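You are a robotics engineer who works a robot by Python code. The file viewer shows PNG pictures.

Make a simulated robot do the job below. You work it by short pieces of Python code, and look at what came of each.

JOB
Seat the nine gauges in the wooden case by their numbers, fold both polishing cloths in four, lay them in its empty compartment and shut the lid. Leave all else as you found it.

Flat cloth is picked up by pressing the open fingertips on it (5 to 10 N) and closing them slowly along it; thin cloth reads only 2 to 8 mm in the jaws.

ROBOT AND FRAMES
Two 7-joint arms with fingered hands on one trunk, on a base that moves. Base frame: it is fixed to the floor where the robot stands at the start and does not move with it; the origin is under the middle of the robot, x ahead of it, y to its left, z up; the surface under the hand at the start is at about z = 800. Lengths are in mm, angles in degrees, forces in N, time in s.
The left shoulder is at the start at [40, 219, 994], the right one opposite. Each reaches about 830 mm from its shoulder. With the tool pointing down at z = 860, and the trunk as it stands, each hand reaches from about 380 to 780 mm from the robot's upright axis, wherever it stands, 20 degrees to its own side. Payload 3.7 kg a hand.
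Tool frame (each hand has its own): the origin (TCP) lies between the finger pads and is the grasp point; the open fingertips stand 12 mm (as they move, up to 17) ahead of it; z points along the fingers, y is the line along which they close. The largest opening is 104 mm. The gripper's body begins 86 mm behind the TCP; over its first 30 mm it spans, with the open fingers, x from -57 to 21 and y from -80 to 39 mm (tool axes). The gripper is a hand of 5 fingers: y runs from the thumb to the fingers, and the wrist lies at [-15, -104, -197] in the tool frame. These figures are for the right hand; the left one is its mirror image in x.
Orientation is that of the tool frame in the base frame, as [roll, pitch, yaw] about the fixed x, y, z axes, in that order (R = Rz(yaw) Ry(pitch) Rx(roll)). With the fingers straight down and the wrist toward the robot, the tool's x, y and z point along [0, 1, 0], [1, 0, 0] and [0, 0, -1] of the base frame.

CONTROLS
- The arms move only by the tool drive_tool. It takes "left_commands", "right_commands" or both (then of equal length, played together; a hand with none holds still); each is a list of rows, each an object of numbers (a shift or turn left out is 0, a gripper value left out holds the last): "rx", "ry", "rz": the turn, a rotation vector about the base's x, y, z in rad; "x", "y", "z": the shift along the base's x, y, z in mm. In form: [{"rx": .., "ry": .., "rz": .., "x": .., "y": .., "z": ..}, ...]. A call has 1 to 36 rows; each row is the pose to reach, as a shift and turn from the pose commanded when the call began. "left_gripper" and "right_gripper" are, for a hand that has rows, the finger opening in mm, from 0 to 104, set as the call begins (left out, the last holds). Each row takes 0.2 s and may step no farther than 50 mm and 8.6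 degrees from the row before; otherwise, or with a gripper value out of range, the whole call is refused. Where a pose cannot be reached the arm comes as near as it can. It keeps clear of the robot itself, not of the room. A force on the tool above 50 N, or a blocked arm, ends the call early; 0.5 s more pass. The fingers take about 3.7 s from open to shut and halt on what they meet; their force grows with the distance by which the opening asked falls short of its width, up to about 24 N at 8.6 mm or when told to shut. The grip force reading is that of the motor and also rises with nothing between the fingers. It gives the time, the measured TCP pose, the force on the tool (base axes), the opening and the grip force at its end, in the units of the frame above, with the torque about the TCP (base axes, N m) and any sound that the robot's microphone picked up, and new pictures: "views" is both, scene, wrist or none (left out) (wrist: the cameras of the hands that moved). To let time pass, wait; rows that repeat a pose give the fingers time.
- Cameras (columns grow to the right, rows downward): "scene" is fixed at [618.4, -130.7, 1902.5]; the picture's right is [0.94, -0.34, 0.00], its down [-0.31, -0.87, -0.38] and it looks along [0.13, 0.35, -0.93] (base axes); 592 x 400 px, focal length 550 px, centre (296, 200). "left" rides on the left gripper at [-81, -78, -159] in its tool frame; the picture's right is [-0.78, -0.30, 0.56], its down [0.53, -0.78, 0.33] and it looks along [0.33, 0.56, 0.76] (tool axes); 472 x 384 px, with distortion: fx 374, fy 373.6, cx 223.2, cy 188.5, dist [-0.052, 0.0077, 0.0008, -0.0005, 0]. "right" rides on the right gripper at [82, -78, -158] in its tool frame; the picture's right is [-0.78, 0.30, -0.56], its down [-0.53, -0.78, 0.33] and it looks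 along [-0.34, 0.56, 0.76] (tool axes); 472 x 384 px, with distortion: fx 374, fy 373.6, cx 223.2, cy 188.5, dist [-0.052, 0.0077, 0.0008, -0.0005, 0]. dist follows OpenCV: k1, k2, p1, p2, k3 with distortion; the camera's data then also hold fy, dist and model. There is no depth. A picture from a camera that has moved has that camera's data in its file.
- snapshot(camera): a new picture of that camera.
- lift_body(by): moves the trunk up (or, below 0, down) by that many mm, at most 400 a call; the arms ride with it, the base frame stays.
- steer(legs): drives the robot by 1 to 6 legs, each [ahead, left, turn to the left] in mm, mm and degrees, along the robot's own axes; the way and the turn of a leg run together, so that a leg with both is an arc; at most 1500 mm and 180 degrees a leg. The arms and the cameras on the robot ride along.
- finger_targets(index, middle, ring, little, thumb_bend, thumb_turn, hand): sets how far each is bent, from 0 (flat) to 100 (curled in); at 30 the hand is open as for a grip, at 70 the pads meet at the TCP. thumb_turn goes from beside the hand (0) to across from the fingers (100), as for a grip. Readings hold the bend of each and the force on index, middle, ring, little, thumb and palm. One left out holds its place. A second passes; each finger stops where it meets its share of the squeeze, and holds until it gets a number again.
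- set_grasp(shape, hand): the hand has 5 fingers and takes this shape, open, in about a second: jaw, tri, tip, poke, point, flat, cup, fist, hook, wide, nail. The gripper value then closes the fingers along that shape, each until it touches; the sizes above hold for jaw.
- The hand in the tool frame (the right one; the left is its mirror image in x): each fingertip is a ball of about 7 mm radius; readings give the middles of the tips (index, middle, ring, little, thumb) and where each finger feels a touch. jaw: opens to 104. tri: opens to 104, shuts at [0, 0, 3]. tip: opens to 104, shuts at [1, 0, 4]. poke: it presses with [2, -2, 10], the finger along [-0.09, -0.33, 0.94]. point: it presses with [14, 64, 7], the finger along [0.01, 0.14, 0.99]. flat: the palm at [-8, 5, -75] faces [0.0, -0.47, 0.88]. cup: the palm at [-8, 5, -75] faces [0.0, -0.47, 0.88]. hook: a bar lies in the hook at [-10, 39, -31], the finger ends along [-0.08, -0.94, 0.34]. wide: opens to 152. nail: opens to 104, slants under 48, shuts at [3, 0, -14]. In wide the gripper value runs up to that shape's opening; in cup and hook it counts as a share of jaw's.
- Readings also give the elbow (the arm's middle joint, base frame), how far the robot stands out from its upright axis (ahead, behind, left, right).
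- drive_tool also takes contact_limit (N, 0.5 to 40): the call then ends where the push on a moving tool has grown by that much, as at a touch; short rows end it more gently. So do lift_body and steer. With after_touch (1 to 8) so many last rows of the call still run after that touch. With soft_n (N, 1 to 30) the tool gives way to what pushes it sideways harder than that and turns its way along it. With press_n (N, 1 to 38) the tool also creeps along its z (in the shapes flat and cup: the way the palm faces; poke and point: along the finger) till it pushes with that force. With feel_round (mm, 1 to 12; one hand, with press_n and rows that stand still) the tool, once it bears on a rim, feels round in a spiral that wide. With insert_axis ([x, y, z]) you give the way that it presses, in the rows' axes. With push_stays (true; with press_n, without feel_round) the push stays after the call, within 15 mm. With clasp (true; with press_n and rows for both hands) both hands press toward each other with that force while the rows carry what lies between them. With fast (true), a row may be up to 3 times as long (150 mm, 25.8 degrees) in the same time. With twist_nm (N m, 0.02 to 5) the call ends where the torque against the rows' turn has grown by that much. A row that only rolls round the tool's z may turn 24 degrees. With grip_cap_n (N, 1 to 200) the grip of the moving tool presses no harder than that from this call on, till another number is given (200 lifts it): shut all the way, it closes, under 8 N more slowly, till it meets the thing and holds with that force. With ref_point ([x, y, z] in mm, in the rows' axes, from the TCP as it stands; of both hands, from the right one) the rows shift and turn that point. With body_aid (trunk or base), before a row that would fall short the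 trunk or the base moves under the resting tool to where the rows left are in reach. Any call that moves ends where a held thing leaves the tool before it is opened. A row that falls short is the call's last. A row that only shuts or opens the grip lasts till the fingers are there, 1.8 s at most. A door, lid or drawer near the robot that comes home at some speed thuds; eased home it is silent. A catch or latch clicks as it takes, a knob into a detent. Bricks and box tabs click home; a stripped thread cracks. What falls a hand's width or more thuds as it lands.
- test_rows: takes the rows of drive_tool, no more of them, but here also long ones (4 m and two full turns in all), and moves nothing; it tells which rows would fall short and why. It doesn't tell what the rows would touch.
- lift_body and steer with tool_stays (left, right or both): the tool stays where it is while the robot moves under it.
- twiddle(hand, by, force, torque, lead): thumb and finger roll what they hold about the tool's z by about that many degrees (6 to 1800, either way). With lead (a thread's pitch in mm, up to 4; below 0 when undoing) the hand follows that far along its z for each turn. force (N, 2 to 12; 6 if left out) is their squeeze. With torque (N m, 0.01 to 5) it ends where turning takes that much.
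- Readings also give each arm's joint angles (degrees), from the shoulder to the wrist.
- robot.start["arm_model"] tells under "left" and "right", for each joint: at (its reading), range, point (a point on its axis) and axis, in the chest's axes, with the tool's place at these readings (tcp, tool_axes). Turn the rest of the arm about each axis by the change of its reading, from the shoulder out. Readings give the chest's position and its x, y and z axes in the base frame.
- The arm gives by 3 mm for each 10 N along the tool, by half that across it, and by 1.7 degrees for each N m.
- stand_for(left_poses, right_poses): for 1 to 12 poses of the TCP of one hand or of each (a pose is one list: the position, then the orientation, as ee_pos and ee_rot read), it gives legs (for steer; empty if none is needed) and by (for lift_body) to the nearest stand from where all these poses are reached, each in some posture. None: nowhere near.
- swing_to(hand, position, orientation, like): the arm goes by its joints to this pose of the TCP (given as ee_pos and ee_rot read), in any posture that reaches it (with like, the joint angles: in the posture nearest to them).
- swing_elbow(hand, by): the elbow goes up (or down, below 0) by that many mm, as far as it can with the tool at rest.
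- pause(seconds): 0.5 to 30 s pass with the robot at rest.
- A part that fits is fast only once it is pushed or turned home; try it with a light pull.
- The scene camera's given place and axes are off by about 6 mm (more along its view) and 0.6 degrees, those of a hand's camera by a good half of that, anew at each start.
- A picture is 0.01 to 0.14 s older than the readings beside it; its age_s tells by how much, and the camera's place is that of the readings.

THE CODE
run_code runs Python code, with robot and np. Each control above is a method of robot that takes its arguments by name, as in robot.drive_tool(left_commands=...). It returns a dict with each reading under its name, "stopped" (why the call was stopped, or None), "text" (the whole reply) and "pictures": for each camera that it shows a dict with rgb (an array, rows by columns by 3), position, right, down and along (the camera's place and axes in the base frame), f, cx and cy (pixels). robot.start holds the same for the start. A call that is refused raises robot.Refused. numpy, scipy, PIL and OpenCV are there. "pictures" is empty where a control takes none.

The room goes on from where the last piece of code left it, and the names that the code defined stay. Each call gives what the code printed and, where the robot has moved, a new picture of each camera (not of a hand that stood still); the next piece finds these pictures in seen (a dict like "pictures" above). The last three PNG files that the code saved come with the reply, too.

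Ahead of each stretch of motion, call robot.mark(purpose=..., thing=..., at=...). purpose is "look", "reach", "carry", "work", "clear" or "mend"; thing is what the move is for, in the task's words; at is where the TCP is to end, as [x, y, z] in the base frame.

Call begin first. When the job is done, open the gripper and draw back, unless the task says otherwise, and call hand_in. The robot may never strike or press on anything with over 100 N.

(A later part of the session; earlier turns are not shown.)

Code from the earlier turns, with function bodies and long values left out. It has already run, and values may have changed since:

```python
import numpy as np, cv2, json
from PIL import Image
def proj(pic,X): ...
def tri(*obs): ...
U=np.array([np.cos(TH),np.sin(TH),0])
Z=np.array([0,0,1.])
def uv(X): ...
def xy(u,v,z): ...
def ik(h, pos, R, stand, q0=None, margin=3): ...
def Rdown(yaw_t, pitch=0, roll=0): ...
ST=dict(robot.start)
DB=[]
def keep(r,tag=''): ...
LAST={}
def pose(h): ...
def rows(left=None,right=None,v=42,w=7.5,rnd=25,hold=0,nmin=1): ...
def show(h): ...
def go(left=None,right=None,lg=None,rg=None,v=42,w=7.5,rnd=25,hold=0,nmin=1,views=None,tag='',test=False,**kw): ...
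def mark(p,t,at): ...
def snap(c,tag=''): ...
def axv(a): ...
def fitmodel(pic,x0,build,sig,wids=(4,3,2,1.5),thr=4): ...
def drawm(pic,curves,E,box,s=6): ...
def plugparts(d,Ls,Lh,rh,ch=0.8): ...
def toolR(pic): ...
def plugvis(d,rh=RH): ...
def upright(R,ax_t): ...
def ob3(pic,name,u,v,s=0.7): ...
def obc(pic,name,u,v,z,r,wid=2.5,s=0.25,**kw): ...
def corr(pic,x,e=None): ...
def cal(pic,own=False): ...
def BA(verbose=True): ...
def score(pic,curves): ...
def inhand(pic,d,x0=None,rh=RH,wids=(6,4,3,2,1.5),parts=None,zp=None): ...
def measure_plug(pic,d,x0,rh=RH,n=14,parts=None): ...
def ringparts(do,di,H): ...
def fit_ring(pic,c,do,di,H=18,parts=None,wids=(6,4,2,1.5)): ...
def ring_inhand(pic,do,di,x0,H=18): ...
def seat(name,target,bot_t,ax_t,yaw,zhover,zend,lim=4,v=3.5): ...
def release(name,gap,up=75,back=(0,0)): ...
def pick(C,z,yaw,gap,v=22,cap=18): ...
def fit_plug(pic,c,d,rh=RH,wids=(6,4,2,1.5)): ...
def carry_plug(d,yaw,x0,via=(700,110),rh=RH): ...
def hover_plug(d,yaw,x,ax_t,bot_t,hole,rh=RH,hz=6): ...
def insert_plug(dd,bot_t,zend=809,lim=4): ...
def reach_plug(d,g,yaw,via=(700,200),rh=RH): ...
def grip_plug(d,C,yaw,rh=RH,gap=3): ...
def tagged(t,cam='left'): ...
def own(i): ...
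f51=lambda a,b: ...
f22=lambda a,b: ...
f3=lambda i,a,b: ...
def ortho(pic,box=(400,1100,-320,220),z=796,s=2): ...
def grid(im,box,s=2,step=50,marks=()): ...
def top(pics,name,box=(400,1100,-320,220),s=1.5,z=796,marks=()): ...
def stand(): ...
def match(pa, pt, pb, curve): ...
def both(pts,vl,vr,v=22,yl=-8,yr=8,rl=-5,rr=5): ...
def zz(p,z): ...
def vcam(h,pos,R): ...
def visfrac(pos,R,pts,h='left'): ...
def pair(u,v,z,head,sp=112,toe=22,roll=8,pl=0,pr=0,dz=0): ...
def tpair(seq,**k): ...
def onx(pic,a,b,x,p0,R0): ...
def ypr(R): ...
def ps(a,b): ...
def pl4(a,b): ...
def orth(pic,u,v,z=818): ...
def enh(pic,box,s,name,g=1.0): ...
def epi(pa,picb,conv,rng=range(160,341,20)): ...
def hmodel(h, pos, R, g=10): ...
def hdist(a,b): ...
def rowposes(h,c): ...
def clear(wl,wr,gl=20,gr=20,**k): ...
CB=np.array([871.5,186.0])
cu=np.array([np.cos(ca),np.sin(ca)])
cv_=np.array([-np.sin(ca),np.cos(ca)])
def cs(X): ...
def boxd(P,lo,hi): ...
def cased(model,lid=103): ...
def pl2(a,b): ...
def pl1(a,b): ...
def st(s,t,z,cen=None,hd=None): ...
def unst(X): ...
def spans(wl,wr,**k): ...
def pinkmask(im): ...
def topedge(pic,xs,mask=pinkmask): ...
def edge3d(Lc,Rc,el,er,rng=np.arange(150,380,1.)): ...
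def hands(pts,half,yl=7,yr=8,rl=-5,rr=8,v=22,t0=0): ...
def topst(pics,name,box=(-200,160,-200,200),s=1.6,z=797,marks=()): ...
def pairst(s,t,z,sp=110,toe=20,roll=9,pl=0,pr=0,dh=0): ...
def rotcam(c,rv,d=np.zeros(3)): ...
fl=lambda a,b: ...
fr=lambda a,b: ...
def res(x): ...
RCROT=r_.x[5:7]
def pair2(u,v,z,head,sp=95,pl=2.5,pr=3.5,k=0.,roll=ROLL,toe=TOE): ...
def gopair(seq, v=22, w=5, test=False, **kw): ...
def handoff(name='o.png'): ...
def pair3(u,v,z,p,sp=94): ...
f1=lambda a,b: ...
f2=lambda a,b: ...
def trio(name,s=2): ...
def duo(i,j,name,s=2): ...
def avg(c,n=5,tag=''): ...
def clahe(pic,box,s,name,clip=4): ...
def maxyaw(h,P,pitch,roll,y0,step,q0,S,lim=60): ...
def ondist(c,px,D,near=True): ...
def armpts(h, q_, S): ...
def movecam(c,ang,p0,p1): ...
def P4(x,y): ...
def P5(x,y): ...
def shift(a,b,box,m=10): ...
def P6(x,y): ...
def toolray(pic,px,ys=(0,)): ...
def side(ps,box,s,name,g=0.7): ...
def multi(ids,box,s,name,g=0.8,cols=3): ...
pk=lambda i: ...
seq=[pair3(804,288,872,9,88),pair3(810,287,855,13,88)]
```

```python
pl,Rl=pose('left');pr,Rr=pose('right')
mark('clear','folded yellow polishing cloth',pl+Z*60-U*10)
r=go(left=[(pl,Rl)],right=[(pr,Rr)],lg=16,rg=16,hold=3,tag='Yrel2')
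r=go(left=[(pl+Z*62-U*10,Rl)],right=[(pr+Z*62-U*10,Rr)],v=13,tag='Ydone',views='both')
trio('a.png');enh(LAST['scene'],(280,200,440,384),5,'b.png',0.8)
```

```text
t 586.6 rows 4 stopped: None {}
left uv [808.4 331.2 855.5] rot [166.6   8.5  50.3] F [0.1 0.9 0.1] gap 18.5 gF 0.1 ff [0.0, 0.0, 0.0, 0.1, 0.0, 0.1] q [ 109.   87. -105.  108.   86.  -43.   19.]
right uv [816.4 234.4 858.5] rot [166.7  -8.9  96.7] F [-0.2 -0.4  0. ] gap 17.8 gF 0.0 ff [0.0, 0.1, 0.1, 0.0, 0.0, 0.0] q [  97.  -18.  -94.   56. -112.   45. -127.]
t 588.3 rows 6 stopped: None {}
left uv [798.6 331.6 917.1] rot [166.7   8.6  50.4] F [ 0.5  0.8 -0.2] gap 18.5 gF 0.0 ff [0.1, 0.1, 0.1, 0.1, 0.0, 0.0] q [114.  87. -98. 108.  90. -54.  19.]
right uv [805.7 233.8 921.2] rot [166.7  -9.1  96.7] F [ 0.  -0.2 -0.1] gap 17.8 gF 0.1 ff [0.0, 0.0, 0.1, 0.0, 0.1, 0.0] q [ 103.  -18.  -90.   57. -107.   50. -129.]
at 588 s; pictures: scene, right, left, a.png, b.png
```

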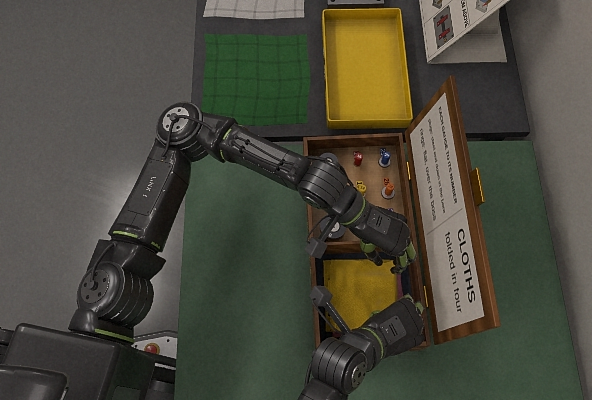

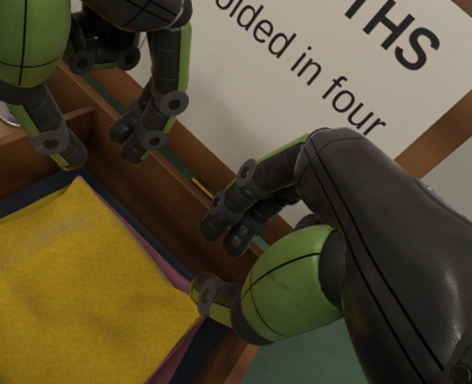

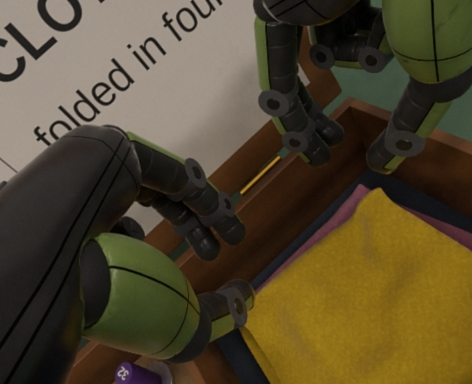

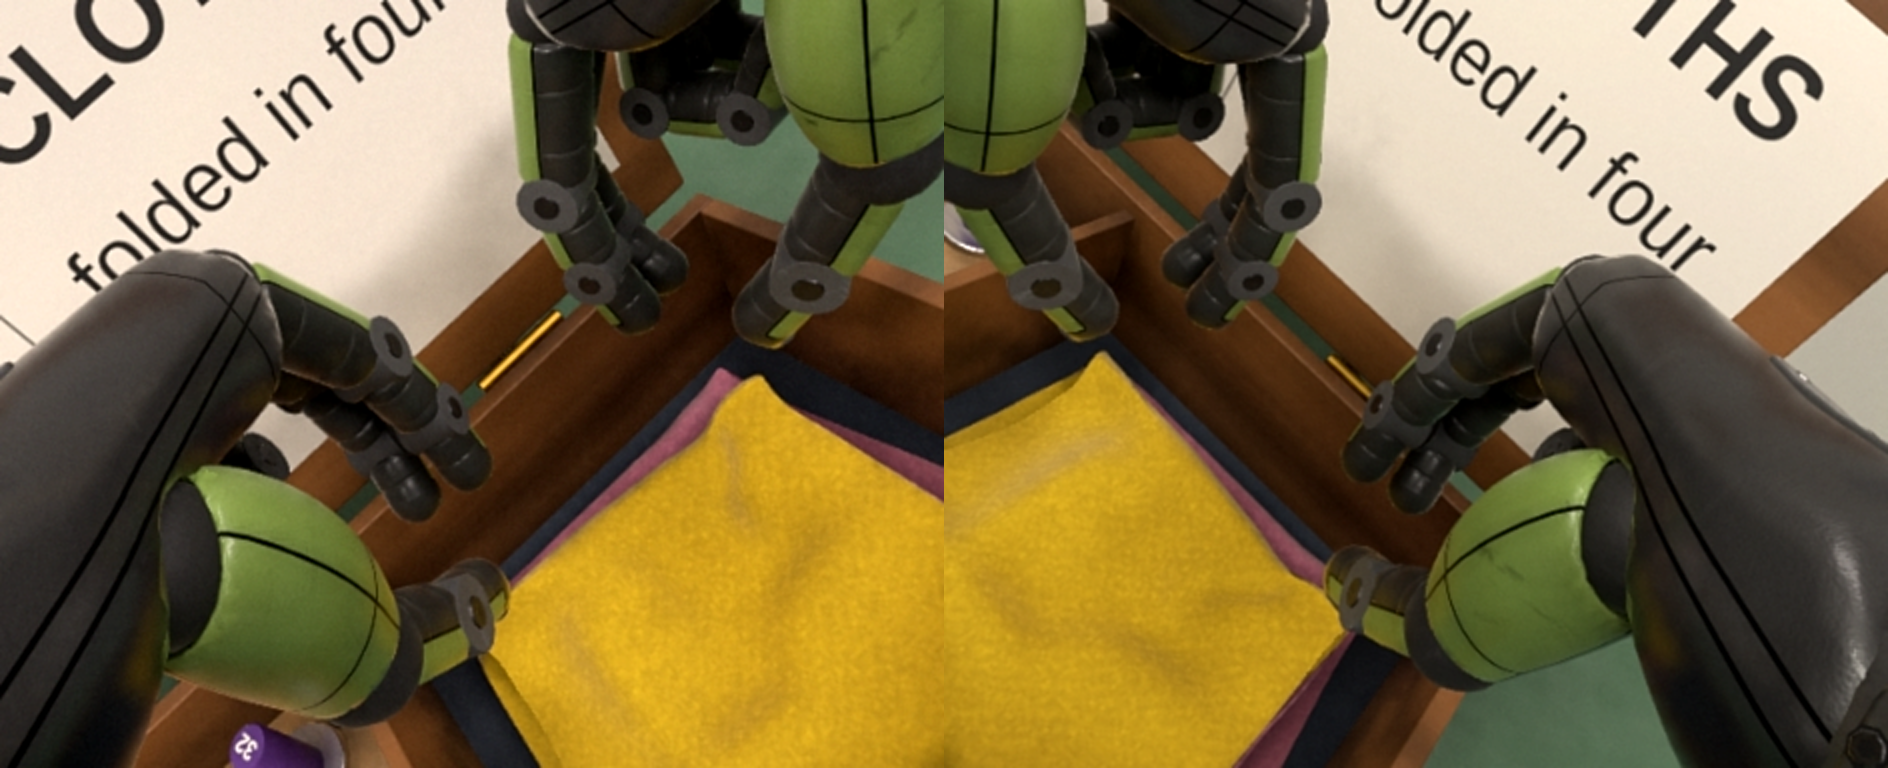

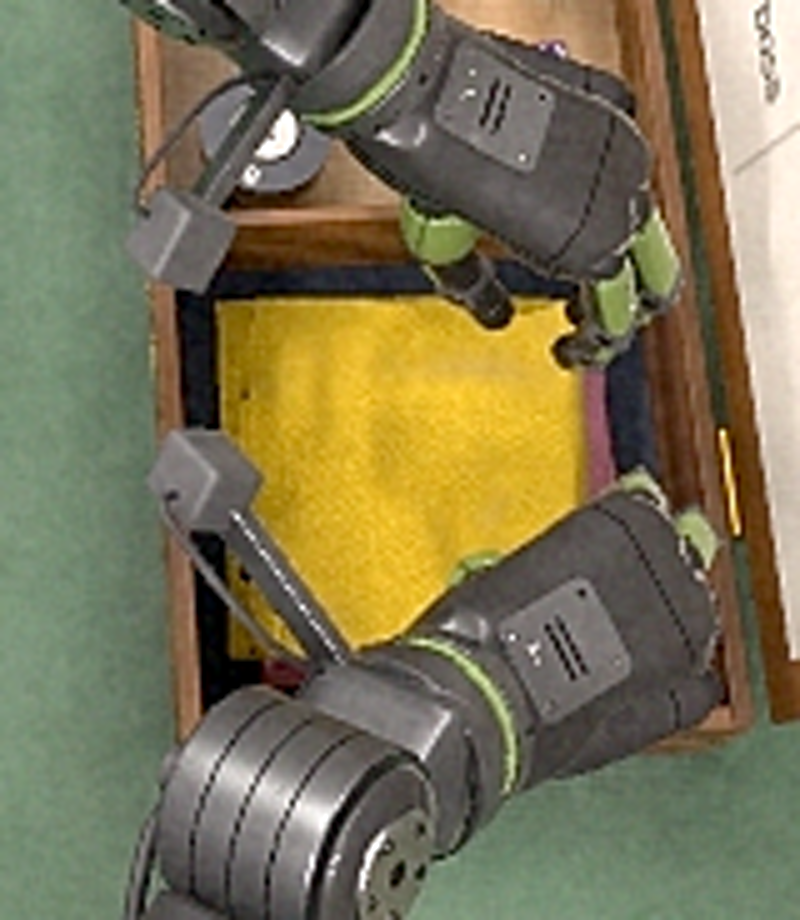

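```python
def last(tag,cam):return [d for d in DB if d.get('tag')==tag and d['cam']==cam][-1]
S1=last('Yfront','scene');R1=last('YDpre3','right');R2=last('YEpre3','right')
def crop(p,box,s,g=0.7):
    im=p['rgb'][box[1]:box[3],box[0]:box[2]].astype(np.float32);im=(np.clip(im/np.percentile(im,99.5),0,1)**g*255).astype(np.uint8)
    return cv2.resize(im,None,fx=s,fy=s,interpolation=cv2.INTER_CUBIC)
Image.fromarray(np.hstack([crop(S1,(450,155,500,215),12),crop(R1,(290,20,340,80),12),crop(R2,(210,0,260,60),12)])).save('a.png')
Image.fromarray(np.hstack([crop(S1,(410,290,510,360),8),crop(R2,(110,100,260,170),8)])).save('b.png')
print([(i,d['tag'],d['cam'],uv(d['ee'][0]).round()) for i,d in enumerate(DB[:60]) if d['cam']!='scene'])
```

```text
[(1, 'start', 'right', array([ 493.,  -26., 1144.])), (2, 'start', 'left', array([ 368.,  412., 1178.])), (4, 'over28', 'left', array([441., 219., 926.])), (5, 'at28', 'left', array([442., 210., 846.])), (6, 'grip28', 'left', array([443., 211., 847.])), (7, 'lift28', 'left', array([443., 211., 966.])), (9, 'stand', 'left', array([643.,   8., 966.])), (10, 'stand', 'right', array([ 562., -221., 1144.])), (12, 'over hole28', 'left', array([825., 508., 942.])), (13, 'near hole28', 'left', array([821., 507., 892.])), (14, 'in hole28', 'left', array([821., 506., 866.])), (15, 'rel28', 'left', array([820., 506., 862.])), (16, 'after28', 'left', array([806., 496., 927.])), (17, 'at r30', 'left', array([606., -28., 810.])), (18, 'over b30', 'left', array([702., 429., 950.])), (19, 'hover ring gauge 30', 'left', array([705., 432., 869.])), (20, 'in ring gauge 30', 'left', array([704., 432., 846.])), (21, 'after ring gauge 30', 'left', array([704., 422., 916.])), (22, 'over r24', 'left', array([769.,  65., 855.])), (23, 'pre', 'left', array([774.,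  67., 809.])), (24, 'grip', 'left', array([774.,  67., 810.])), (25, 'over b24', 'left', array([704., 501., 944.])), (26, 'hover ring gauge 24', 'left', array([705., 504., 869.])), (27, 'in ring gauge 24', 'left', array([705., 504., 845.])), (28, 'after ring gauge 24', 'left', array([705., 495., 915.])), (29, 'over r20', 'left', array([696., -47., 855.])), (30, 'pre', 'left', array([698., -45., 810.])), (31, 'grip', 'left', array([698., -45., 809.])), (32, 'over b20', 'left', array([705., 574., 945.])), (33, 'hover ring gauge 20', 'left', array([702., 575., 868.])), (34, 'in ring gauge 20', 'left', array([703., 575., 851.])), (35, 'after r20', 'left', array([703., 560., 920.])), (36, 'over p25', 'right', array([ 499., -411., 1131.])), (37, 'over p25', 'left', array([ 639., -138.,  884.])), (38, 'pre25', 'left', array([ 639., -136.,  847.])), (39, 'grip25', 'left', array([ 639., -136.,  846.])), (40, 'over h25', 'left', array([827., 574., 940.])), (41, 'near h25', 'left', array([824., 574., 891.])), (42, 'in', 'left', array([824., 574., 862.])), (43, 'after plug gauge 25', 'left', array([813., 565., 926.])), (44, 'over p32', 'left', array([ 700., -159.,  884.])), (45, 'pre32', 'left', array([ 698., -153.,  846.])), (46, 'grip32', 'left', array([ 699., -156.,  845.])), (47, 'over h32', 'left', array([827., 430., 941.])), (48, 'near h32', 'left', array([825., 432., 889.])), (49, 'in', 'left', array([826., 432., 861.])), (50, 'after plug gauge 32', 'left', array([812., 424., 926.])), (51, 'over p16', 'left', array([822., -94., 883.])), (52, 'pre16', 'left', array([820., -91., 846.])), (53, 'grip16', 'left', array([820., -91., 846.])), (54, 'over h16', 'left', array([769., 574., 941.])), (55, 'near h16', 'left', array([764., 574., 889.])), (56, 'in', 'left', array([764., 573.,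 880.])), (57, 'in16', 'left', array([764., 574., 880.])), (58, 'in16', 'left', array([765., 575., 860.])), (59, 'after plug gauge 16', 'left', array([760., 563., 925.]))]
at 588 s; pictures: a.png, b.png
```

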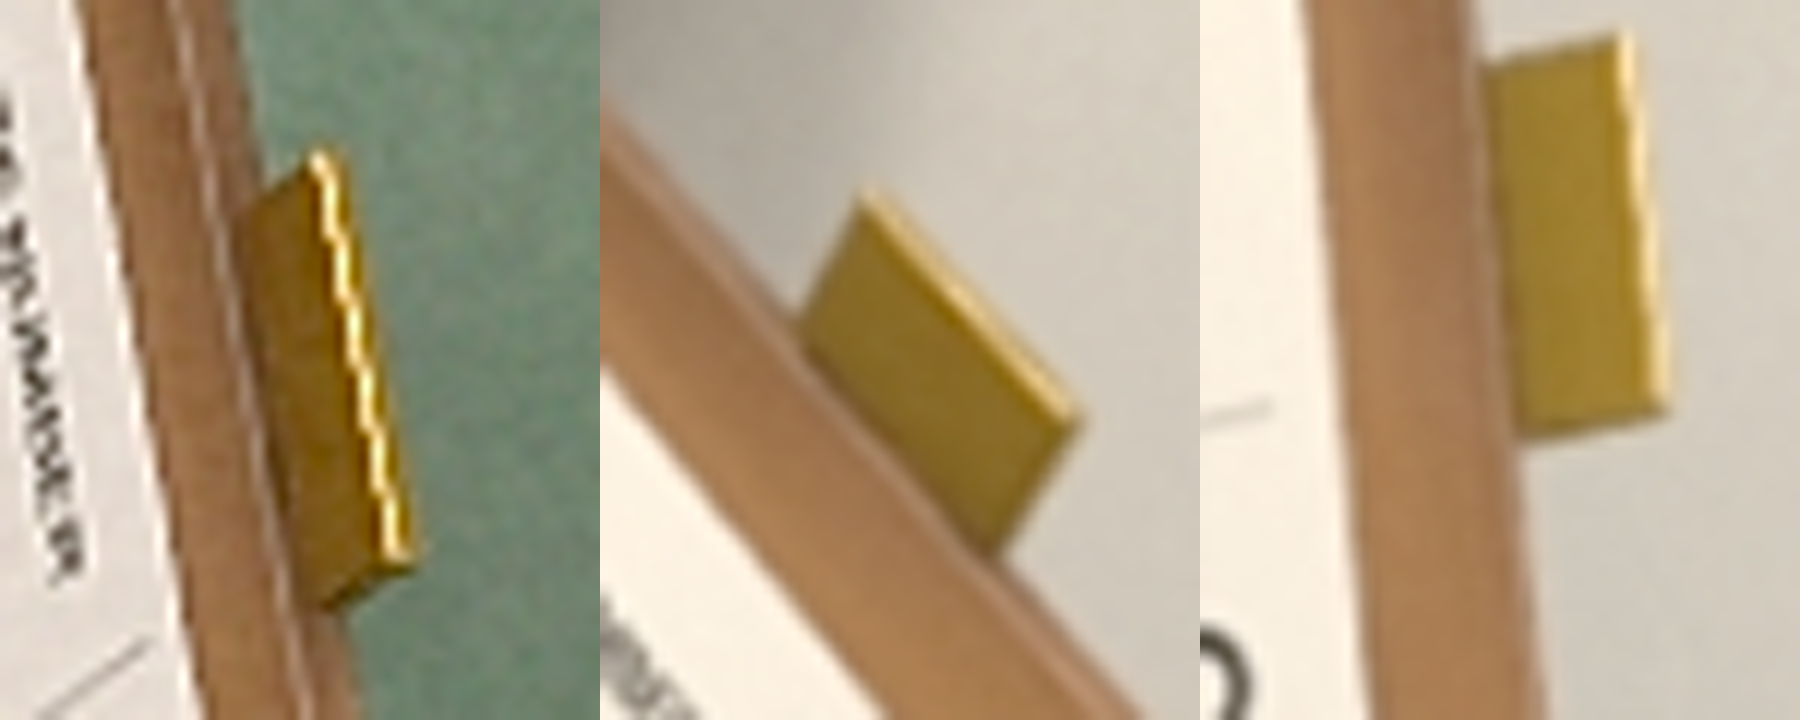

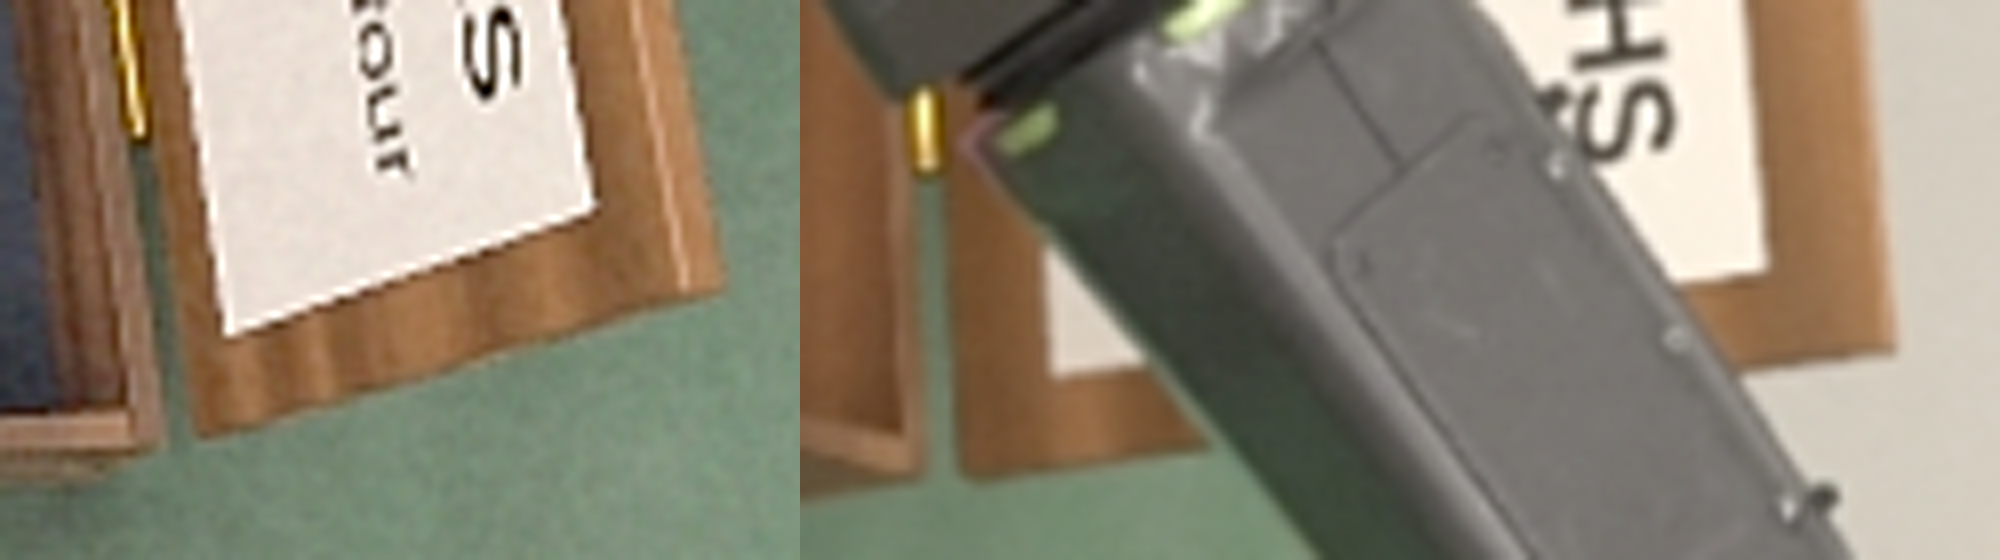

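```python
cS=cal(S1)
def px(box,s,x,y):return (box[0]+(x+.5)/s-.5,box[1]+(y+.5)/s-.5)
for nm,f in (('own',lambda p:cal(p)),('rot',lambda p:rotcam(cal(p),RCROT))):
    c1=f(R1);c2=f(R2)
    for n,a,b,c_ in [('tab end L',(322,152),(268,188),(425,35)),('tab end R',(400,556),(475,410),(462,405)),('tab root R',(322,608),(385,555),(320,442))]:
        X,e=tri((cS,*px((450,155),12,*a)),(c1,*px((290,20),12,*b)),(c2,*px((210,0),12,*c_)));print(nm,n,uv(X),cs(X[None])[0].round(1),e)
    for n,a,c_ in [('lid top R',(685,290),(1090,352)),('lid bottom R',(197,438),(163,478)),('label top R',(596,210),(967,270)),('label bot R',(226,337),(252,378)),('hinge end',(140,140),(128,175)),('case corner',(160,445),(122,470))]:
        X,e=tri((cS,*px((410,290),8,*a)),(c2,*px((110,100),8,*c_)));print(nm,n,uv(X),cs(X[None])[0].round(1),e)
La=last('Ydone','left');Lb=last('Ysweep','left');Lc_=last('Yfront','left');Ld=last('Ylaid','left')
Image.fromarray(np.hstack([crop(La,(230,145,290,205),8),crop(Lb,(190,85,250,145),8),crop(Lc_,(160,85,220,145),8),crop(Ld,(0,75,60,135),8)])).save('a.png')
```

```text
own tab end L [ 923.6  430.8 1106.7] [  58.9  243.2 1106.7] [1.9, 2.3, 4.1]
own tab end R [ 925.7  373.1 1106.3] [  59.4  185.5 1106.3] [1.8, 2.1, 3.8]
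own tab root R [ 921.8  373.2 1085.1] [  55.5  185.7 1085.1] [2.6, 2.6, 4.8]
own lid top R [ 923.4  182.2 1084.5] [  51.7   -5.2 1084.5] [3.7, 3.7]
own lid bottom R [879.5 181.  883.3] [  7.8  -5.2 883.3] [3.4, 3.4]
own label top R [ 916.8  201.6 1061.6] [  45.7   14.4 1061.6] [2.9, 2.9]
own label bot R [883.1 200.3 905.6] [ 12.   13.9 905.6] [3.4, 3.4]
own hinge end [874.9 249.4 880.3] [  5.2  63.2 880.3] [3.2, 3.2]
own case corner [871.8 181.2 878.6] [  0.2  -4.8 878.6] [2.4, 2.4]
rot tab end L [ 925.8  422.4 1113.3] [  60.9  234.8 1113.3] [8.6, 5.3, 5.1]
rot tab end R [ 927.2  365.1 1113.3] [  60.7  177.5 1113.3] [8.4, 5.0, 4.7]
rot tab root R [ 923.5  365.1 1092.2] [  57.   177.6 1092.2] [9.1, 5.3, 6.0]
rot lid top R [ 919.5  177.3 1097.2] [  47.7  -10.1 1097.2] [6.8, 6.8]
rot lid bottom R [875.9 175.4 901.2] [  4.1 -10.7 901.2] [7.0, 7.0]
rot label top R [ 913.1  196.4 1074.7] [  41.9    9.2 1074.7] [6.2, 6.2]
rot label bot R [879.6 194.4 922.7] [  8.4   8.2 922.7] [7.0, 7.0]
rot hinge end [871.8 242.5 898.2] [  1.8  56.5 898.2] [7.0, 7.0]
rot case corner [868.4 175.7 896.4] [ -3.4 -10.2 896.4] [5.9, 5.9]
at 588 s; pictures: a.png
```

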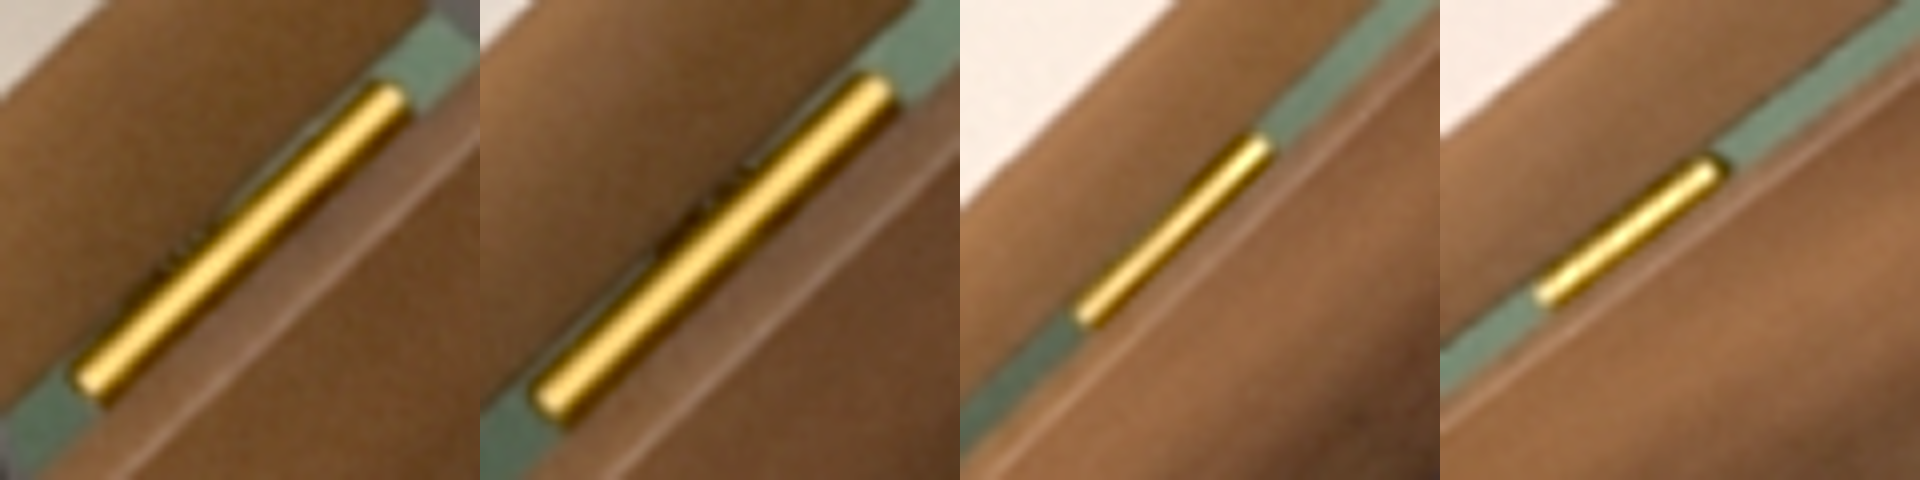

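```python
obs1=[(cal(La),*px((230,145),8,395,92)),(cal(Lb),*px((190,85),8,882-480,85)),(cal(Lc_),*px((160,85),8,1262-960,143)),(cal(Ld),*px((0,75),8,1718-1440,165))]
obs2=[(cal(La),*px((230,145),8,87,388)),(cal(Lb),*px((190,85),8,547-480,410)),(cal(Lc_),*px((160,85),8,1082-960,320)),(cal(Ld),*px((0,75),8,1542-1440,298))]
for o in (obs1,obs2):
    X,e=tri(*o);print(uv(X),cs(X[None])[0].round(1),e)
print(CB,cu,cv_)
HX,HZ=4.5,876.5
def cw(x,y,z):
    w=CB+x*cu+y*cv_;return xy(w[0],w[1],z)
def lidpt(a,l,n,y=219):
    a=np.radians(a);return cw(HX-l*np.cos(a)+n*np.sin(a),y,HZ+l*np.sin(a)+n*np.cos(a))
S=stand();ql=np.array(ST['left_joint angles']);qr=np.array(ST['right_joint angles'])
for dz in (0,80):
  for yaw in (1.6,-12):
    qq=ql;print('dz',dz,'yaw',yaw)
    for a,p in [(102.3,8),(102.3,18),(90,20),(70,28),(50,37),(30,46),(15,53),(0,60)]:
        q_,e,an=ik('left',lidpt(a,222,5),Rdown(yaw,p,0),(S[0],S[1],S[2],S[3]+dz),qq);qq=q_
        P=armpts('left',q_,(S[0],S[1],S[2],S[3]+dz))
        print('  ',a,p,uv(lidpt(a,222,5)).round(),q_.round(),round(e,1),round(an,1),'elbow',uv(P[3]).round(),'wrist',uv(P[5]).round())
```

```text
[875.2 253.8 875.1] [  5.6  67.7 875.1] [1.0, 1.1, 1.9, 0.4]
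[872.5 293.5 876.1] [  4.  107.5 876.1] [1.0, 1.4, 2.0, 0.5]
[871.5 186. ] [1. 0.] [-0.  1.]
dz 0 yaw 1.6
   102.3 8 [ 922.  406. 1092.] [ 128.   52. -100.   53.   85.  -77.   14.] 0.0 0.0 elbow [ 542.  460. 1124.] wrist [ 791.  418. 1273.]
   102.3 18 [ 922.  406. 1092.] [128.  60. -99.  69.  78. -68.  22.] 0.0 0.0 elbow [ 519.  495. 1102.] wrist [ 761.  417. 1248.]
   90 20 [ 875.  405. 1098.] [133.  68. -99.  83.  75. -72.  28.] 0.0 0.0 elbow [ 489.  524. 1087.] wrist [ 709.  416. 1248.]
   70 28 [ 799.  403. 1087.] [136.  83. -96. 108.  68. -75.  37.] 0.0 0.0 elbow [ 434.  563. 1035.] wrist [ 613.  413. 1212.]
   50 37 [ 731.  401. 1050.] [137. 101. -95. 131.  60. -72.  43.] 0.0 0.0 elbow [370. 581. 966.] wrist [ 529.  411. 1144.]
   30 46 [680. 400. 992.] [ 160.  125. -113.  141.   56.  -69.   27.] 24.1 3.0 elbow [336. 543. 837.] wrist [ 484.  435. 1067.]
   15 53 [657. 399. 939.] [ 110.  135. -105.  141.   24.  -19.   56.] 43.4 5.5 elbow [184. 542. 917.] wrist [463. 464. 968.]
   0 60 [648. 399. 882.] [ 115.  144. -132.  141.  -64.  -19.  120.] 27.5 3.6 elbow [154. 510. 880.] wrist [438. 438. 867.]
dz 0 yaw -12
   102.3 8 [ 922.  406. 1092.] [126.  51. -95.  46.  94. -77.  -5.] 0.0 0.0 elbow [ 547.  457. 1119.] wrist [ 797.  448. 1273.]
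   102.3 18 [ 922.  406. 1092.] [125.  61. -94.  62.  91. -66.   2.] 0.0 0.0 elbow [ 522.  496. 1094.] wrist [ 768.  455. 1248.]
   90 20 [ 875.  405. 1098.] [129.  69. -93.  77.  87. -69.   9.] 0.0 0.0 elbow [ 489.  527. 1077.] wrist [ 716.  454. 1248.]
   70 28 [ 799.  403. 1087.] [132.  86. -91. 103.  82. -67.  19.] 0.0 0.0 elbow [ 425.  568. 1024.] wrist [ 621.  456. 1212.]
   50 37 [ 731.  401. 1050.] [133. 105. -91. 124.  77. -61.  23.] 0.0 0.0 elbow [351. 582. 954.] wrist [ 536.  458. 1144.]
   30 46 [680. 400. 992.] [134. 127. -98. 139.  72. -48.  18.] 0.0 0.0 elbow [264. 554. 871.] wrist [ 474.  459. 1054.]
   15 53 [657. 399. 939.] [100. 137. -99. 141.  39.  -6.  45.] 9.6 1.3 elbow [166. 540. 955.] wrist [451. 473. 973.]
   0 60 [648. 399. 882.] [ 109.  144. -123.  140.   78.    8.  -14.] 0.0 0.0 elbow [145. 514. 905.] wrist [433. 460. 890.]
dz 80 yaw 1.6
   102.3 8 [ 922.  406. 1092.] [ 121.   60. -101.   68.   82.  -69.   22.] 0.0 0.0 elbow [ 529.  494. 1163.] wrist [ 791.  418. 1273.]
   102.3 18 [ 922.  406. 1092.] [ 121.   67. -100.   80.   73.  -61.   30.] 0.0 0.0 elbow [ 506.  519. 1144.] wrist [ 761.  417. 1248.]
   90 20 [ 875.  405. 1098.] [124.  75. -99.  94.  69. -65.  35.] 0.0 0.0 elbow [ 473.  543. 1129.] wrist [ 709.  416. 1248.]
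   70 28 [ 799.  403. 1087.] [126.  91. -97. 117.  60. -66.  43.] 0.0 0.0 elbow [ 406.  575. 1081.] wrist [ 613.  413. 1212.]
   50 37 [ 731.  401. 1050.] [ 126.  110. -101.  138.   48.  -60.   49.] 0.0 0.0 elbow [ 324.  581. 1020.] wrist [ 529.  411. 1144.]
   30 46 [680. 400. 992.] [ 114.  128. -108.  141.   27.  -31.   54.] 30.7 3.5 elbow [223. 558. 997.] wrist [ 488.  445. 1052.]
   15 53 [657. 399. 939.] [ 120.  144. -132.  141.  -21.  -17.   79.] 25.7 3.1 elbow [165. 508. 941.] wrist [449. 437. 955.]
   0 60 [648. 399. 882.] [ 113.  144. -144.  139.  -77.  -26.  125.] 12.2 1.7 elbow [150. 508. 963.] wrist [423. 420. 904.]
dz 80 yaw -12
   102.3 8 [ 922.  406. 1092.] [119.  61. -97.  62.  92. -68.   2.] 0.0 0.0 elbow [ 531.  494. 1157.] wrist [ 797.  448. 1273.]
   102.3 18 [ 922.  406. 1092.] [118.  69. -96.  74.  88. -57.   7.] 0.0 0.0 elbow [ 505.  522. 1137.] wrist [ 768.  455. 1248.]
   90 20 [ 875.  405. 1098.] [121.  77. -95.  88.  84. -60.  13.] 0.0 0.0 elbow [ 468.  547. 1121.] wrist [ 716.  454. 1248.]
   70 28 [ 799.  403. 1087.] [123.  94. -94. 111.  77. -56.  22.] 0.0 0.0 elbow [ 393.  578. 1073.] wrist [ 621.  456. 1212.]
   50 37 [ 731.  401. 1050.] [123. 114. -97. 130.  69. -46.  25.] 0.0 0.0 elbow [ 303.  579. 1013.] wrist [ 536.  458. 1144.]
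   30 46 [680. 400. 992.] [ 123.  135. -110.  141.   61.  -29.   17.] 0.0 0.0 elbow [209. 538. 954.] wrist [ 474.  459. 1054.]
   15 53 [657. 399. 939.] [ 115.  144. -123.  140.   44.   -5.   20.] 0.0 0.0 elbow [156. 511. 960.] wrist [444. 460. 974.]
   0 60 [648. 399. 882.] [ 114.  144. -141.  131.   54.   18.   -3.] 0.0 0.0 elbow [152. 509. 960.] wrist [433. 460. 890.]
at 588 s; pictures: none, as the robot has not moved
```

```python
HX,HZ=4.8,875.8
GAP=17
AA=[102.3,90,70,50,30,15,0,-6];PP=[6,12,24,35,45,52,58,60];RO=[-10,-12,-17,-22,-26,-28,-28,-28]
def lidR(a):return Rdown(1.6,np.interp(-a,-np.array(AA),PP),np.interp(-a,-np.array(AA),RO))
def byfingers(a,l=223.,n=14.5,g=GAP,y=219):
    R_=lidR(a);return lidpt(a,l,n,y)-R_@np.array([-1,g/2+7,4.]),R_
def bythumb(a,l=224.,n=-4.5,g=GAP,y=219):
    R_=lidR(a);return lidpt(a,l,n,y)-R_@np.array([0,-g/2-8,3.]),R_
def lidco(a,X):
    P=cs(np.atleast_2d(X));a=np.radians(a);x=P[:,0]-HX;z=P[:,2]-HZ
    return np.stack([-x*np.cos(a)+z*np.sin(a),x*np.sin(a)+z*np.cos(a),P[:,1]],1)
qq=ql
for a in (102.3,90,80,70,60,50,40,30,20,10,0):
    p_,R_=byfingers(a) if a>=80 else bythumb(a)
    q_,e,an=ik('left',p_,R_,S,qq);qq=q_;P=armpts('left',q_,S);M=hmodel('left',p_,R_,GAP)
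    print(a,uv(p_).round(),q_.round(),round(e,1),'elb',uv(P[3]).round(),'wr',uv(P[5]).round(),'tips(l,n)',lidco(a,M[0][[0,1,18]])[:,:2].round().tolist(),'table',cased(M,a)['table'],cased(M,a)['front'])
for P_,R_ in [((580,70,1000),(55,20,25)),((560,60,980),(50,35,30))]:
    cv=vcam('right',xy(*P_),Rdown(*R_)) if True else None
    print(ik('right',xy(*P_),Rdown(*R_),S,qr)[0].round(),proj(cv,np.array([lidpt(0,222,5),lidpt(45,222,5),lidpt(0,211,0,0),lidpt(0,0,0,0),xy(760,280,820)])).round().tolist())
```

```text
102.3 [ 916.  408. 1093.] [127.  53. -96.  48.  93. -78.  12.] 0.0 elb [ 541.  465. 1118.] wr [ 791.  454. 1272.] tips(l,n) [[225.0, 14.0], [221.0, 15.0], [215.0, -16.0]] table (287,) (310, 18)
90 [ 869.  407. 1099.] [131.  66. -95.  71.  89. -76.  22.] 0.0 elb [ 496.  518. 1090.] wr [ 726.  459. 1263.] tips(l,n) [[225.0, 14.0], [221.0, 15.0], [218.0, -17.0]] table (292,) (281, 18)
80 [ 830.  406. 1097.] [132.  77. -93.  87.  87. -73.  28.] 0.0 elb [ 459.  549. 1057.] wr [ 671.  465. 1242.] tips(l,n) [[225.0, 14.0], [220.0, 15.0], [220.0, -17.0]] table (288,) (255, 18)
70 [ 803.  404. 1094.] [133.  85. -92.  98.  86. -69.  31.] 0.0 elb [ 429.  566. 1029.] wr [ 631.  471. 1220.] tips(l,n) [[228.0, 27.0], [222.0, 28.0], [225.0, -5.0]] table (284,) (237, 18)
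60 [ 767.  403. 1078.] [134.  95. -92. 110.  85. -64.  33.] 0.0 elb [390. 579. 990.] wr [ 585.  478. 1184.] tips(l,n) [[226.0, 28.0], [219.0, 27.0], [225.0, -4.0]] table (266,) (206, 18)
50 [ 735.  402. 1056.] [135. 106. -93. 119.  85. -58.  32.] 0.0 elb [347. 581. 947.] wr [ 545.  485. 1142.] tips(l,n) [[223.0, 28.0], [216.0, 27.0], [225.0, -4.0]] table (243,) (172, 18)
40 [ 707.  402. 1029.] [136. 117. -96. 127.  85. -51.  27.] 0.0 elb [305. 571. 904.] wr [ 512.  490. 1095.] tips(l,n) [[221.0, 27.0], [213.0, 26.0], [225.0, -4.0]] table (215,) (138, 18)
30 [684. 401. 997.] [ 137.  128. -101.  132.   88.  -44.   18.] 0.0 elb [264. 549. 860.] wr [ 486.  496. 1044.] tips(l,n) [[218.0, 27.0], [210.0, 25.0], [225.0, -4.0]] table (183,) (103, 18)
20 [667. 401. 962.] [ 140.  140. -107.  135.   93.  -39.    3.] 0.0 elb [233. 514. 817.] wr [468. 499. 992.] tips(l,n) [[215.0, 26.0], [207.0, 23.0], [225.0, -4.0]] table (145,) (67, 18)
10 [656. 400. 925.] [ 126.  144. -112.  134.  115.  -22.  -26.] 0.0 elb [178. 508. 846.] wr [457. 501. 939.] tips(l,n) [[213.0, 25.0], [205.0, 22.0], [225.0, -4.0]] table (92,) (30, 18)
0 [653. 400. 887.] [ 119.  144. -121.  131.  161.  -16.  -80.] 2.8 elb [163. 510. 867.] wr [456. 501. 889.] tips(l,n) [[209.0, 24.0], [202.0, 19.0], [225.0, -4.0]] table (40,) (5, 18)
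[  87.   29.  -61.  113.  -76.   55. -158.] [[160.0, 125.0], [235.0, 19.0], [227.0, 245.0], [371.0, 225.0], [250.0, 211.0]]
[  77.   40.  -63.  127.  -82.   34. -159.] [[149.0, 175.0], [216.0, 76.0], [231.0, 268.0], [361.0, 251.0], [243.0, 252.0]]
at 588 s; pictures: none, as the robot has not moved
```

```python
for dz in (120,200):
  for pe,re_ in ((56,-15),(48,-25)):
    PP=list(np.array([0,8,22,34,45,52,58,60])*pe/58);RO=list(np.array([-6,-10,-15,-21,-26,-28,-28,-28])*re_/-28)
    S2=(S[0],S[1],S[2],S[3]+dz);qq=ql;print('dz',dz,pe,re_)
    for a in (102.3,90,80,70,60,50,40,30,20,10,0):
        p_,R_=byfingers(a) if a>=80 else bythumb(a)
        q_,e,an=ik('left',p_,R_,S2,qq);qq=q_;P=armpts('left',q_,S2)
        if a in (102.3,60,30,10,0):print('  ',a,q_.round(),round(e,1),'elb',uv(P[3]).round(),'wr',uv(P[5]).round())
```

```text
dz 120 56 -15
   102.3 [ 118.   59. -101.   62.   88.  -72.   18.] 0.0 elb [ 539.  487. 1196.] wr [ 811.  431. 1291.]
   60 [123. 103. -99. 123.  66. -55.  41.] 0.0 elb [ 354.  583. 1085.] wr [ 586.  445. 1201.]
   30 [ 122.  136. -117.  140.   49.  -25.   34.] 0.0 elb [203. 535. 994.] wr [ 477.  457. 1062.]
   10 [ 116.  144. -136.  134.   82.    6.  -18.] 0.0 elb [156. 509. 994.] wr [443. 460. 957.]
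   0 [ 117.  144. -144.  128.   53.   16.    5.] 4.7 elb [158. 507. 987.] wr [438. 464. 910.]
dz 120 48 -25
   102.3 [ 117.   60. -100.   62.   90.  -72.   18.] 0.0 elb [ 538.  489. 1194.] wr [ 811.  438. 1289.]
   60 [122. 102. -98. 118.  77. -54.  36.] 0.0 elb [ 355.  583. 1087.] wr [ 597.  467. 1206.]
   30 [ 120.  133. -113.  133.   79.  -27.   15.] 0.0 elb [ 213.  545. 1007.] wr [ 494.  487. 1072.]
   10 [ 121.  144. -129.  129.  120.  -13.  -45.] 0.0 elb [167. 508. 978.] wr [460. 492. 973.]
   0 [ 121.  144. -138.  124.  161.  -13.  -92.] 3.0 elb [169. 506. 973.] wr [458. 493. 927.]
dz 200 56 -15
   102.3 [ 110.   64. -103.   70.   86.  -63.   23.] 0.0 elb [ 530.  504. 1246.] wr [ 811.  431. 1291.]
   60 [ 112.  107. -107.  125.   52.  -41.   50.] 0.0 elb [ 330.  584. 1163.] wr [ 586.  445. 1201.]
   30 [ 122.  138. -134.  134.   24.  -12.   45.] 0.0 elb [ 192.  525. 1064.] wr [ 477.  457. 1062.]
   10 [ 119.  144. -144.  124.   35.   12.   23.] 19.9 elb [ 163.  506. 1060.] wr [444. 477. 981.]
   0 [ 119.  144. -144.  118.   19.   18.   39.] 48.2 elb [ 163.  505. 1059.] wr [440. 499. 964.]
dz 200 48 -25
   102.3 [ 110.   64. -102.   69.   88.  -62.   22.] 0.0 elb [ 529.  506. 1245.] wr [ 811.  438. 1289.]
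   60 [ 111.  106. -105.  120.   67.  -39.   40.] 0.0 elb [ 331.  584. 1165.] wr [ 597.  467. 1206.]
   30 [ 108.  128. -126.  128.   56.   -3.   31.] 0.0 elb [ 214.  558. 1128.] wr [ 494.  487. 1072.]
   10 [  97.  118. -144.  119.   73.   34.    6.] 0.0 elb [ 253.  576. 1163.] wr [460. 492. 973.]
   0 [  75.   97. -144.  112.   86.   65.   -1.] 0.0 elb [ 365.  583. 1187.] wr [455. 492. 923.]
at 588 s; pictures: none, as the robot has not moved
```

```python
fw=np.array([np.cos(np.radians(S[2])),np.sin(np.radians(S[2]))])
for back,dz,p0 in ((70,0,18),(100,40,20),(120,80,20),(140,100,22)):
    PP=[p0,p0+3,29,37,45,52,57,59];RO=[-4,-6,-10,-13,-16,-18,-18,-18]
    S2=(S[0]-back*fw[0],S[1]-back*fw[1],S[2],S[3]+dz);qq=ql;print('back',back,'dz',dz)
    for a in (102.3,90,80,70,60,50,40,30,20,10,0):
        p_,R_=byfingers(a) if a>=80 else bythumb(a)
        q_,e,an=ik('left',p_,R_,S2,qq);qq=q_;P=armpts('left',q_,S2)
        if a in (102.3,60,30,10,0):print('  ',a,q_.round(),round(e,1),'elb',uv(P[3]).round(),'wr',uv(P[5]).round())
print({k:ST[k] for k in ST if 'stands' in k or 'robot' in k})
```

```text
back 70 dz 0
   102.3 [122.  48. -98.  46.  87. -62.  13.] 0.0 elb [ 494.  458. 1113.] wr [ 755.  432. 1243.]
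   60 [129.  85. -96. 105.  71. -57.  38.] 0.0 elb [ 363.  581. 1024.] wr [ 574.  451. 1182.]
   30 [ 128.  112. -104.  131.   56.  -39.   45.] 0.0 elb [246. 594. 928.] wr [ 477.  464. 1055.]
   10 [ 132.  130. -123.  135.   41.  -20.   41.] 0.0 elb [181. 561. 860.] wr [445. 469. 950.]
   0 [ 135.  136. -132.  133.   35.  -11.   36.] 0.0 elb [163. 540. 832.] wr [440. 469. 899.]
back 100 dz 40
   102.3 [116.  48. -98.  45.  86. -54.  13.] 0.0 elb [ 477.  459. 1134.] wr [ 750.  432. 1237.]
   60 [122.  84. -97. 103.  67. -50.  42.] 0.0 elb [ 342.  585. 1062.] wr [ 574.  451. 1182.]
   30 [ 122.  109. -111.  128.   40.  -30.   58.] 0.0 elb [229. 604. 984.] wr [ 477.  464. 1055.]
   10 [ 137.  127. -136.  130.   19.  -15.   57.] 0.0 elb [175. 570. 894.] wr [445. 469. 950.]
   0 [ 136.  130. -144.  127.  -33.   -9.  101.] 0.1 elb [162. 562. 884.] wr [440. 469. 899.]
back 120 dz 80
   102.3 [111.  46. -98.  43.  87. -49.  13.] 0.0 elb [ 469.  455. 1157.] wr [ 750.  432. 1237.]
   60 [116.  83. -98. 103.  61. -43.  47.] 0.0 elb [ 328.  588. 1098.] wr [ 574.  451. 1182.]
   30 [ 120.  106. -119.  125.   21.  -25.   74.] 0.0 elb [ 223.  609. 1032.] wr [ 477.  464. 1055.]
   10 [ 130.  117. -144.  124.  -42.  -17.  119.] 0.0 elb [181. 595. 976.] wr [445. 469. 950.]
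   0 [ 110.  103. -144.  120.  -74.  -40.  155.] 0.0 elb [ 225.  610. 1040.] wr [440. 469. 899.]
back 140 dz 100
   102.3 [107.  44. -98.  39.  88. -44.  12.] 0.0 elb [ 459.  448. 1165.] wr [ 745.  432. 1231.]
   60 [111.  81. -98. 100.  58. -39.  49.] 0.0 elb [ 321.  586. 1118.] wr [ 574.  451. 1182.]
   30 [ 116.  101. -121.  121.    5.  -24.   91.] 0.0 elb [ 225.  613. 1068.] wr [ 477.  464. 1055.]
   10 [ 118.  104. -144.  120.  -60.  -31.  145.] 0.0 elb [ 210.  613. 1051.] wr [445. 469. 950.]
   0 [ 103.   93. -144.  115.  -72.  -50.  159.] 0.0 elb [ 255.  609. 1078.] wr [440. 469. 899.]
{'robot x, y, heading': [244.5, -24.6, -31.4], 'stands out': [560.0, 420.0, 600.0, 280.0]}
at 588 s; pictures: none, as the robot has not moved
```

```python
PP=[17,20,29,37,45,52,57,59];RO=[-4,-6,-10,-13,-17,-20,-20,-20]
mark('reach','brass tab of the lid (step back for room)',pose('left')[0]-np.r_[fw,0]*80)
r=keep(robot.steer(legs=[[-80,0,0]]),'back');print(r['stopped'],ST['robot x, y, heading']);show('left');show('right')
p0,R0=byfingers(102.3,g=30)
pre=p0+(lidpt(102.3,30,-4)-lidpt(102.3,0,0))
print(uv(p0),uv(pre))
wl=[(xy(735,385,1010),Rdown(-10,15,-6)),(xy(810,404,1128),R0),(pre,R0)]
wr=[(xy(700,190,965),Rdown(33,18,14)),(xy(560,70,1000),Rdown(50,28,28))]
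clear(wl,wr,30,20,v=30,w=6)
c=rows(wl,wr,30,6)
for h in ('left','right'):
    D=[cased(hmodel(h,*a,30),102.3) for a in rowposes(h,c)];print(h,{k:min(d[k] for d in D) for k in D[0]})
print(robot.test_rows(**c)['text'][:200])
```

```text
None [173.0, 24.6, -31.4]
left uv [721.7 348.9 917.7] rot [166.8   8.6  50.4] F [ 0.6  0.3 -0.6] gap 18.5 gF 0.1 ff [0.1, 0.0, 0.0, 0.0, 0.1, 0.0] q [114.  87. -98. 108.  90. -54.  19.]
right uv [729.7 251.9 920.8] rot [166.7  -9.1  96.6] F [ 0.1 -0.2  0. ] gap 17.8 gF 0.0 ff [0.0, 0.0, 0.1, 0.0, 0.1, 0.0] q [ 103.  -18.  -90.   56. -107.   50. -130.]
[ 909.6  407.4 1087.9] [ 912.1  407.5 1118.1]
hand gap min (np.float64(51.9), 29, 29) rows 13
left {'back': (114, 3), 'front': (53, 18), 'right': (155, 0), 'div': (53, 18), 'gauges': (56, 18), 'lid': (28, 18), 'table': (122,)}
right {'back': (113, 3), 'front': (50, 18), 'right': (56, 18), 'div': (132, 0), 'gauges': (137, 0), 'lid': (114, 5), 'table': (117,)}
every row is in reach
left fingertips at the last pose, as now bent (base frame): [[1006.0, 84.0, 1119.0], [1012.0, 101.0, 1118.0], [981.0, 131.0, 1168.0], [982.0, 143.0, 1173.0], [980.0, 101.0, 1111.
at 590 s; pictures: scene, right, left
```

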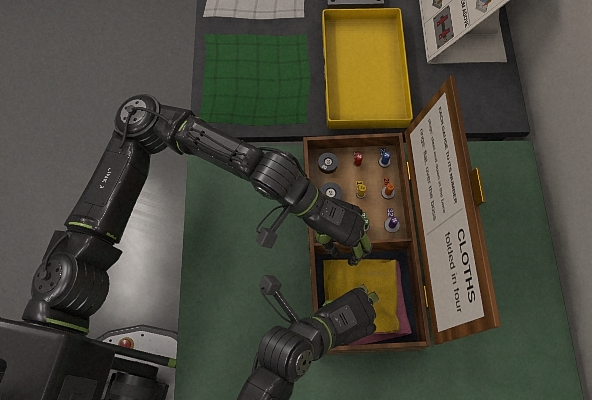

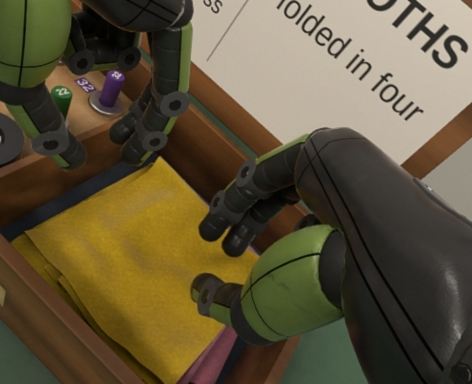

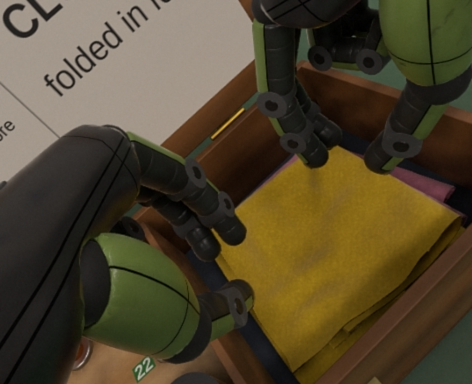

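```python
wl=[(xy(745,385,1020),Rdown(-10,15,-6)),(xy(810,403,1115),R0),(xy(862,406,1130),R0)]
mark('reach','brass tab of the lid',wl[-1][0])
r=go(left=wl,right=wr,lg=30,rg=30,v=30,w=6,rnd=35,tag='tabpre')
snap('left','tabpre');snap('right','tabpre');snap('scene','tabpre');trio('a.png')
top([cal(LAST['scene'])],'b.png',(640,900,160,650),3,822)
```

```text
t 592.6 rows 11 stopped: None {}
left uv [ 861.9  405.4 1129.8] rot [163.3   3.7  71.9] F [0.4 0.4 0.1] gap 31.4 gF 0.0 ff [0.1, 0.1, 0.1, 0.1, 0.1, 0.1] q [125.  52. -89.  54.  79. -73.  16.]
right uv [ 559.4   70.2 1000.7] rot [148.7 -24.2 135.6] F [ 0.  -0.4 -0.1] gap 30.7 gF 0.0 ff [0.1, 0.1, 0.0, 0.0, 0.0, 0.0] q [  86.   32.  -64.  107.  -71.   44. -169.]
at 593 s; pictures: scene, right, left, a.png, b.png
```

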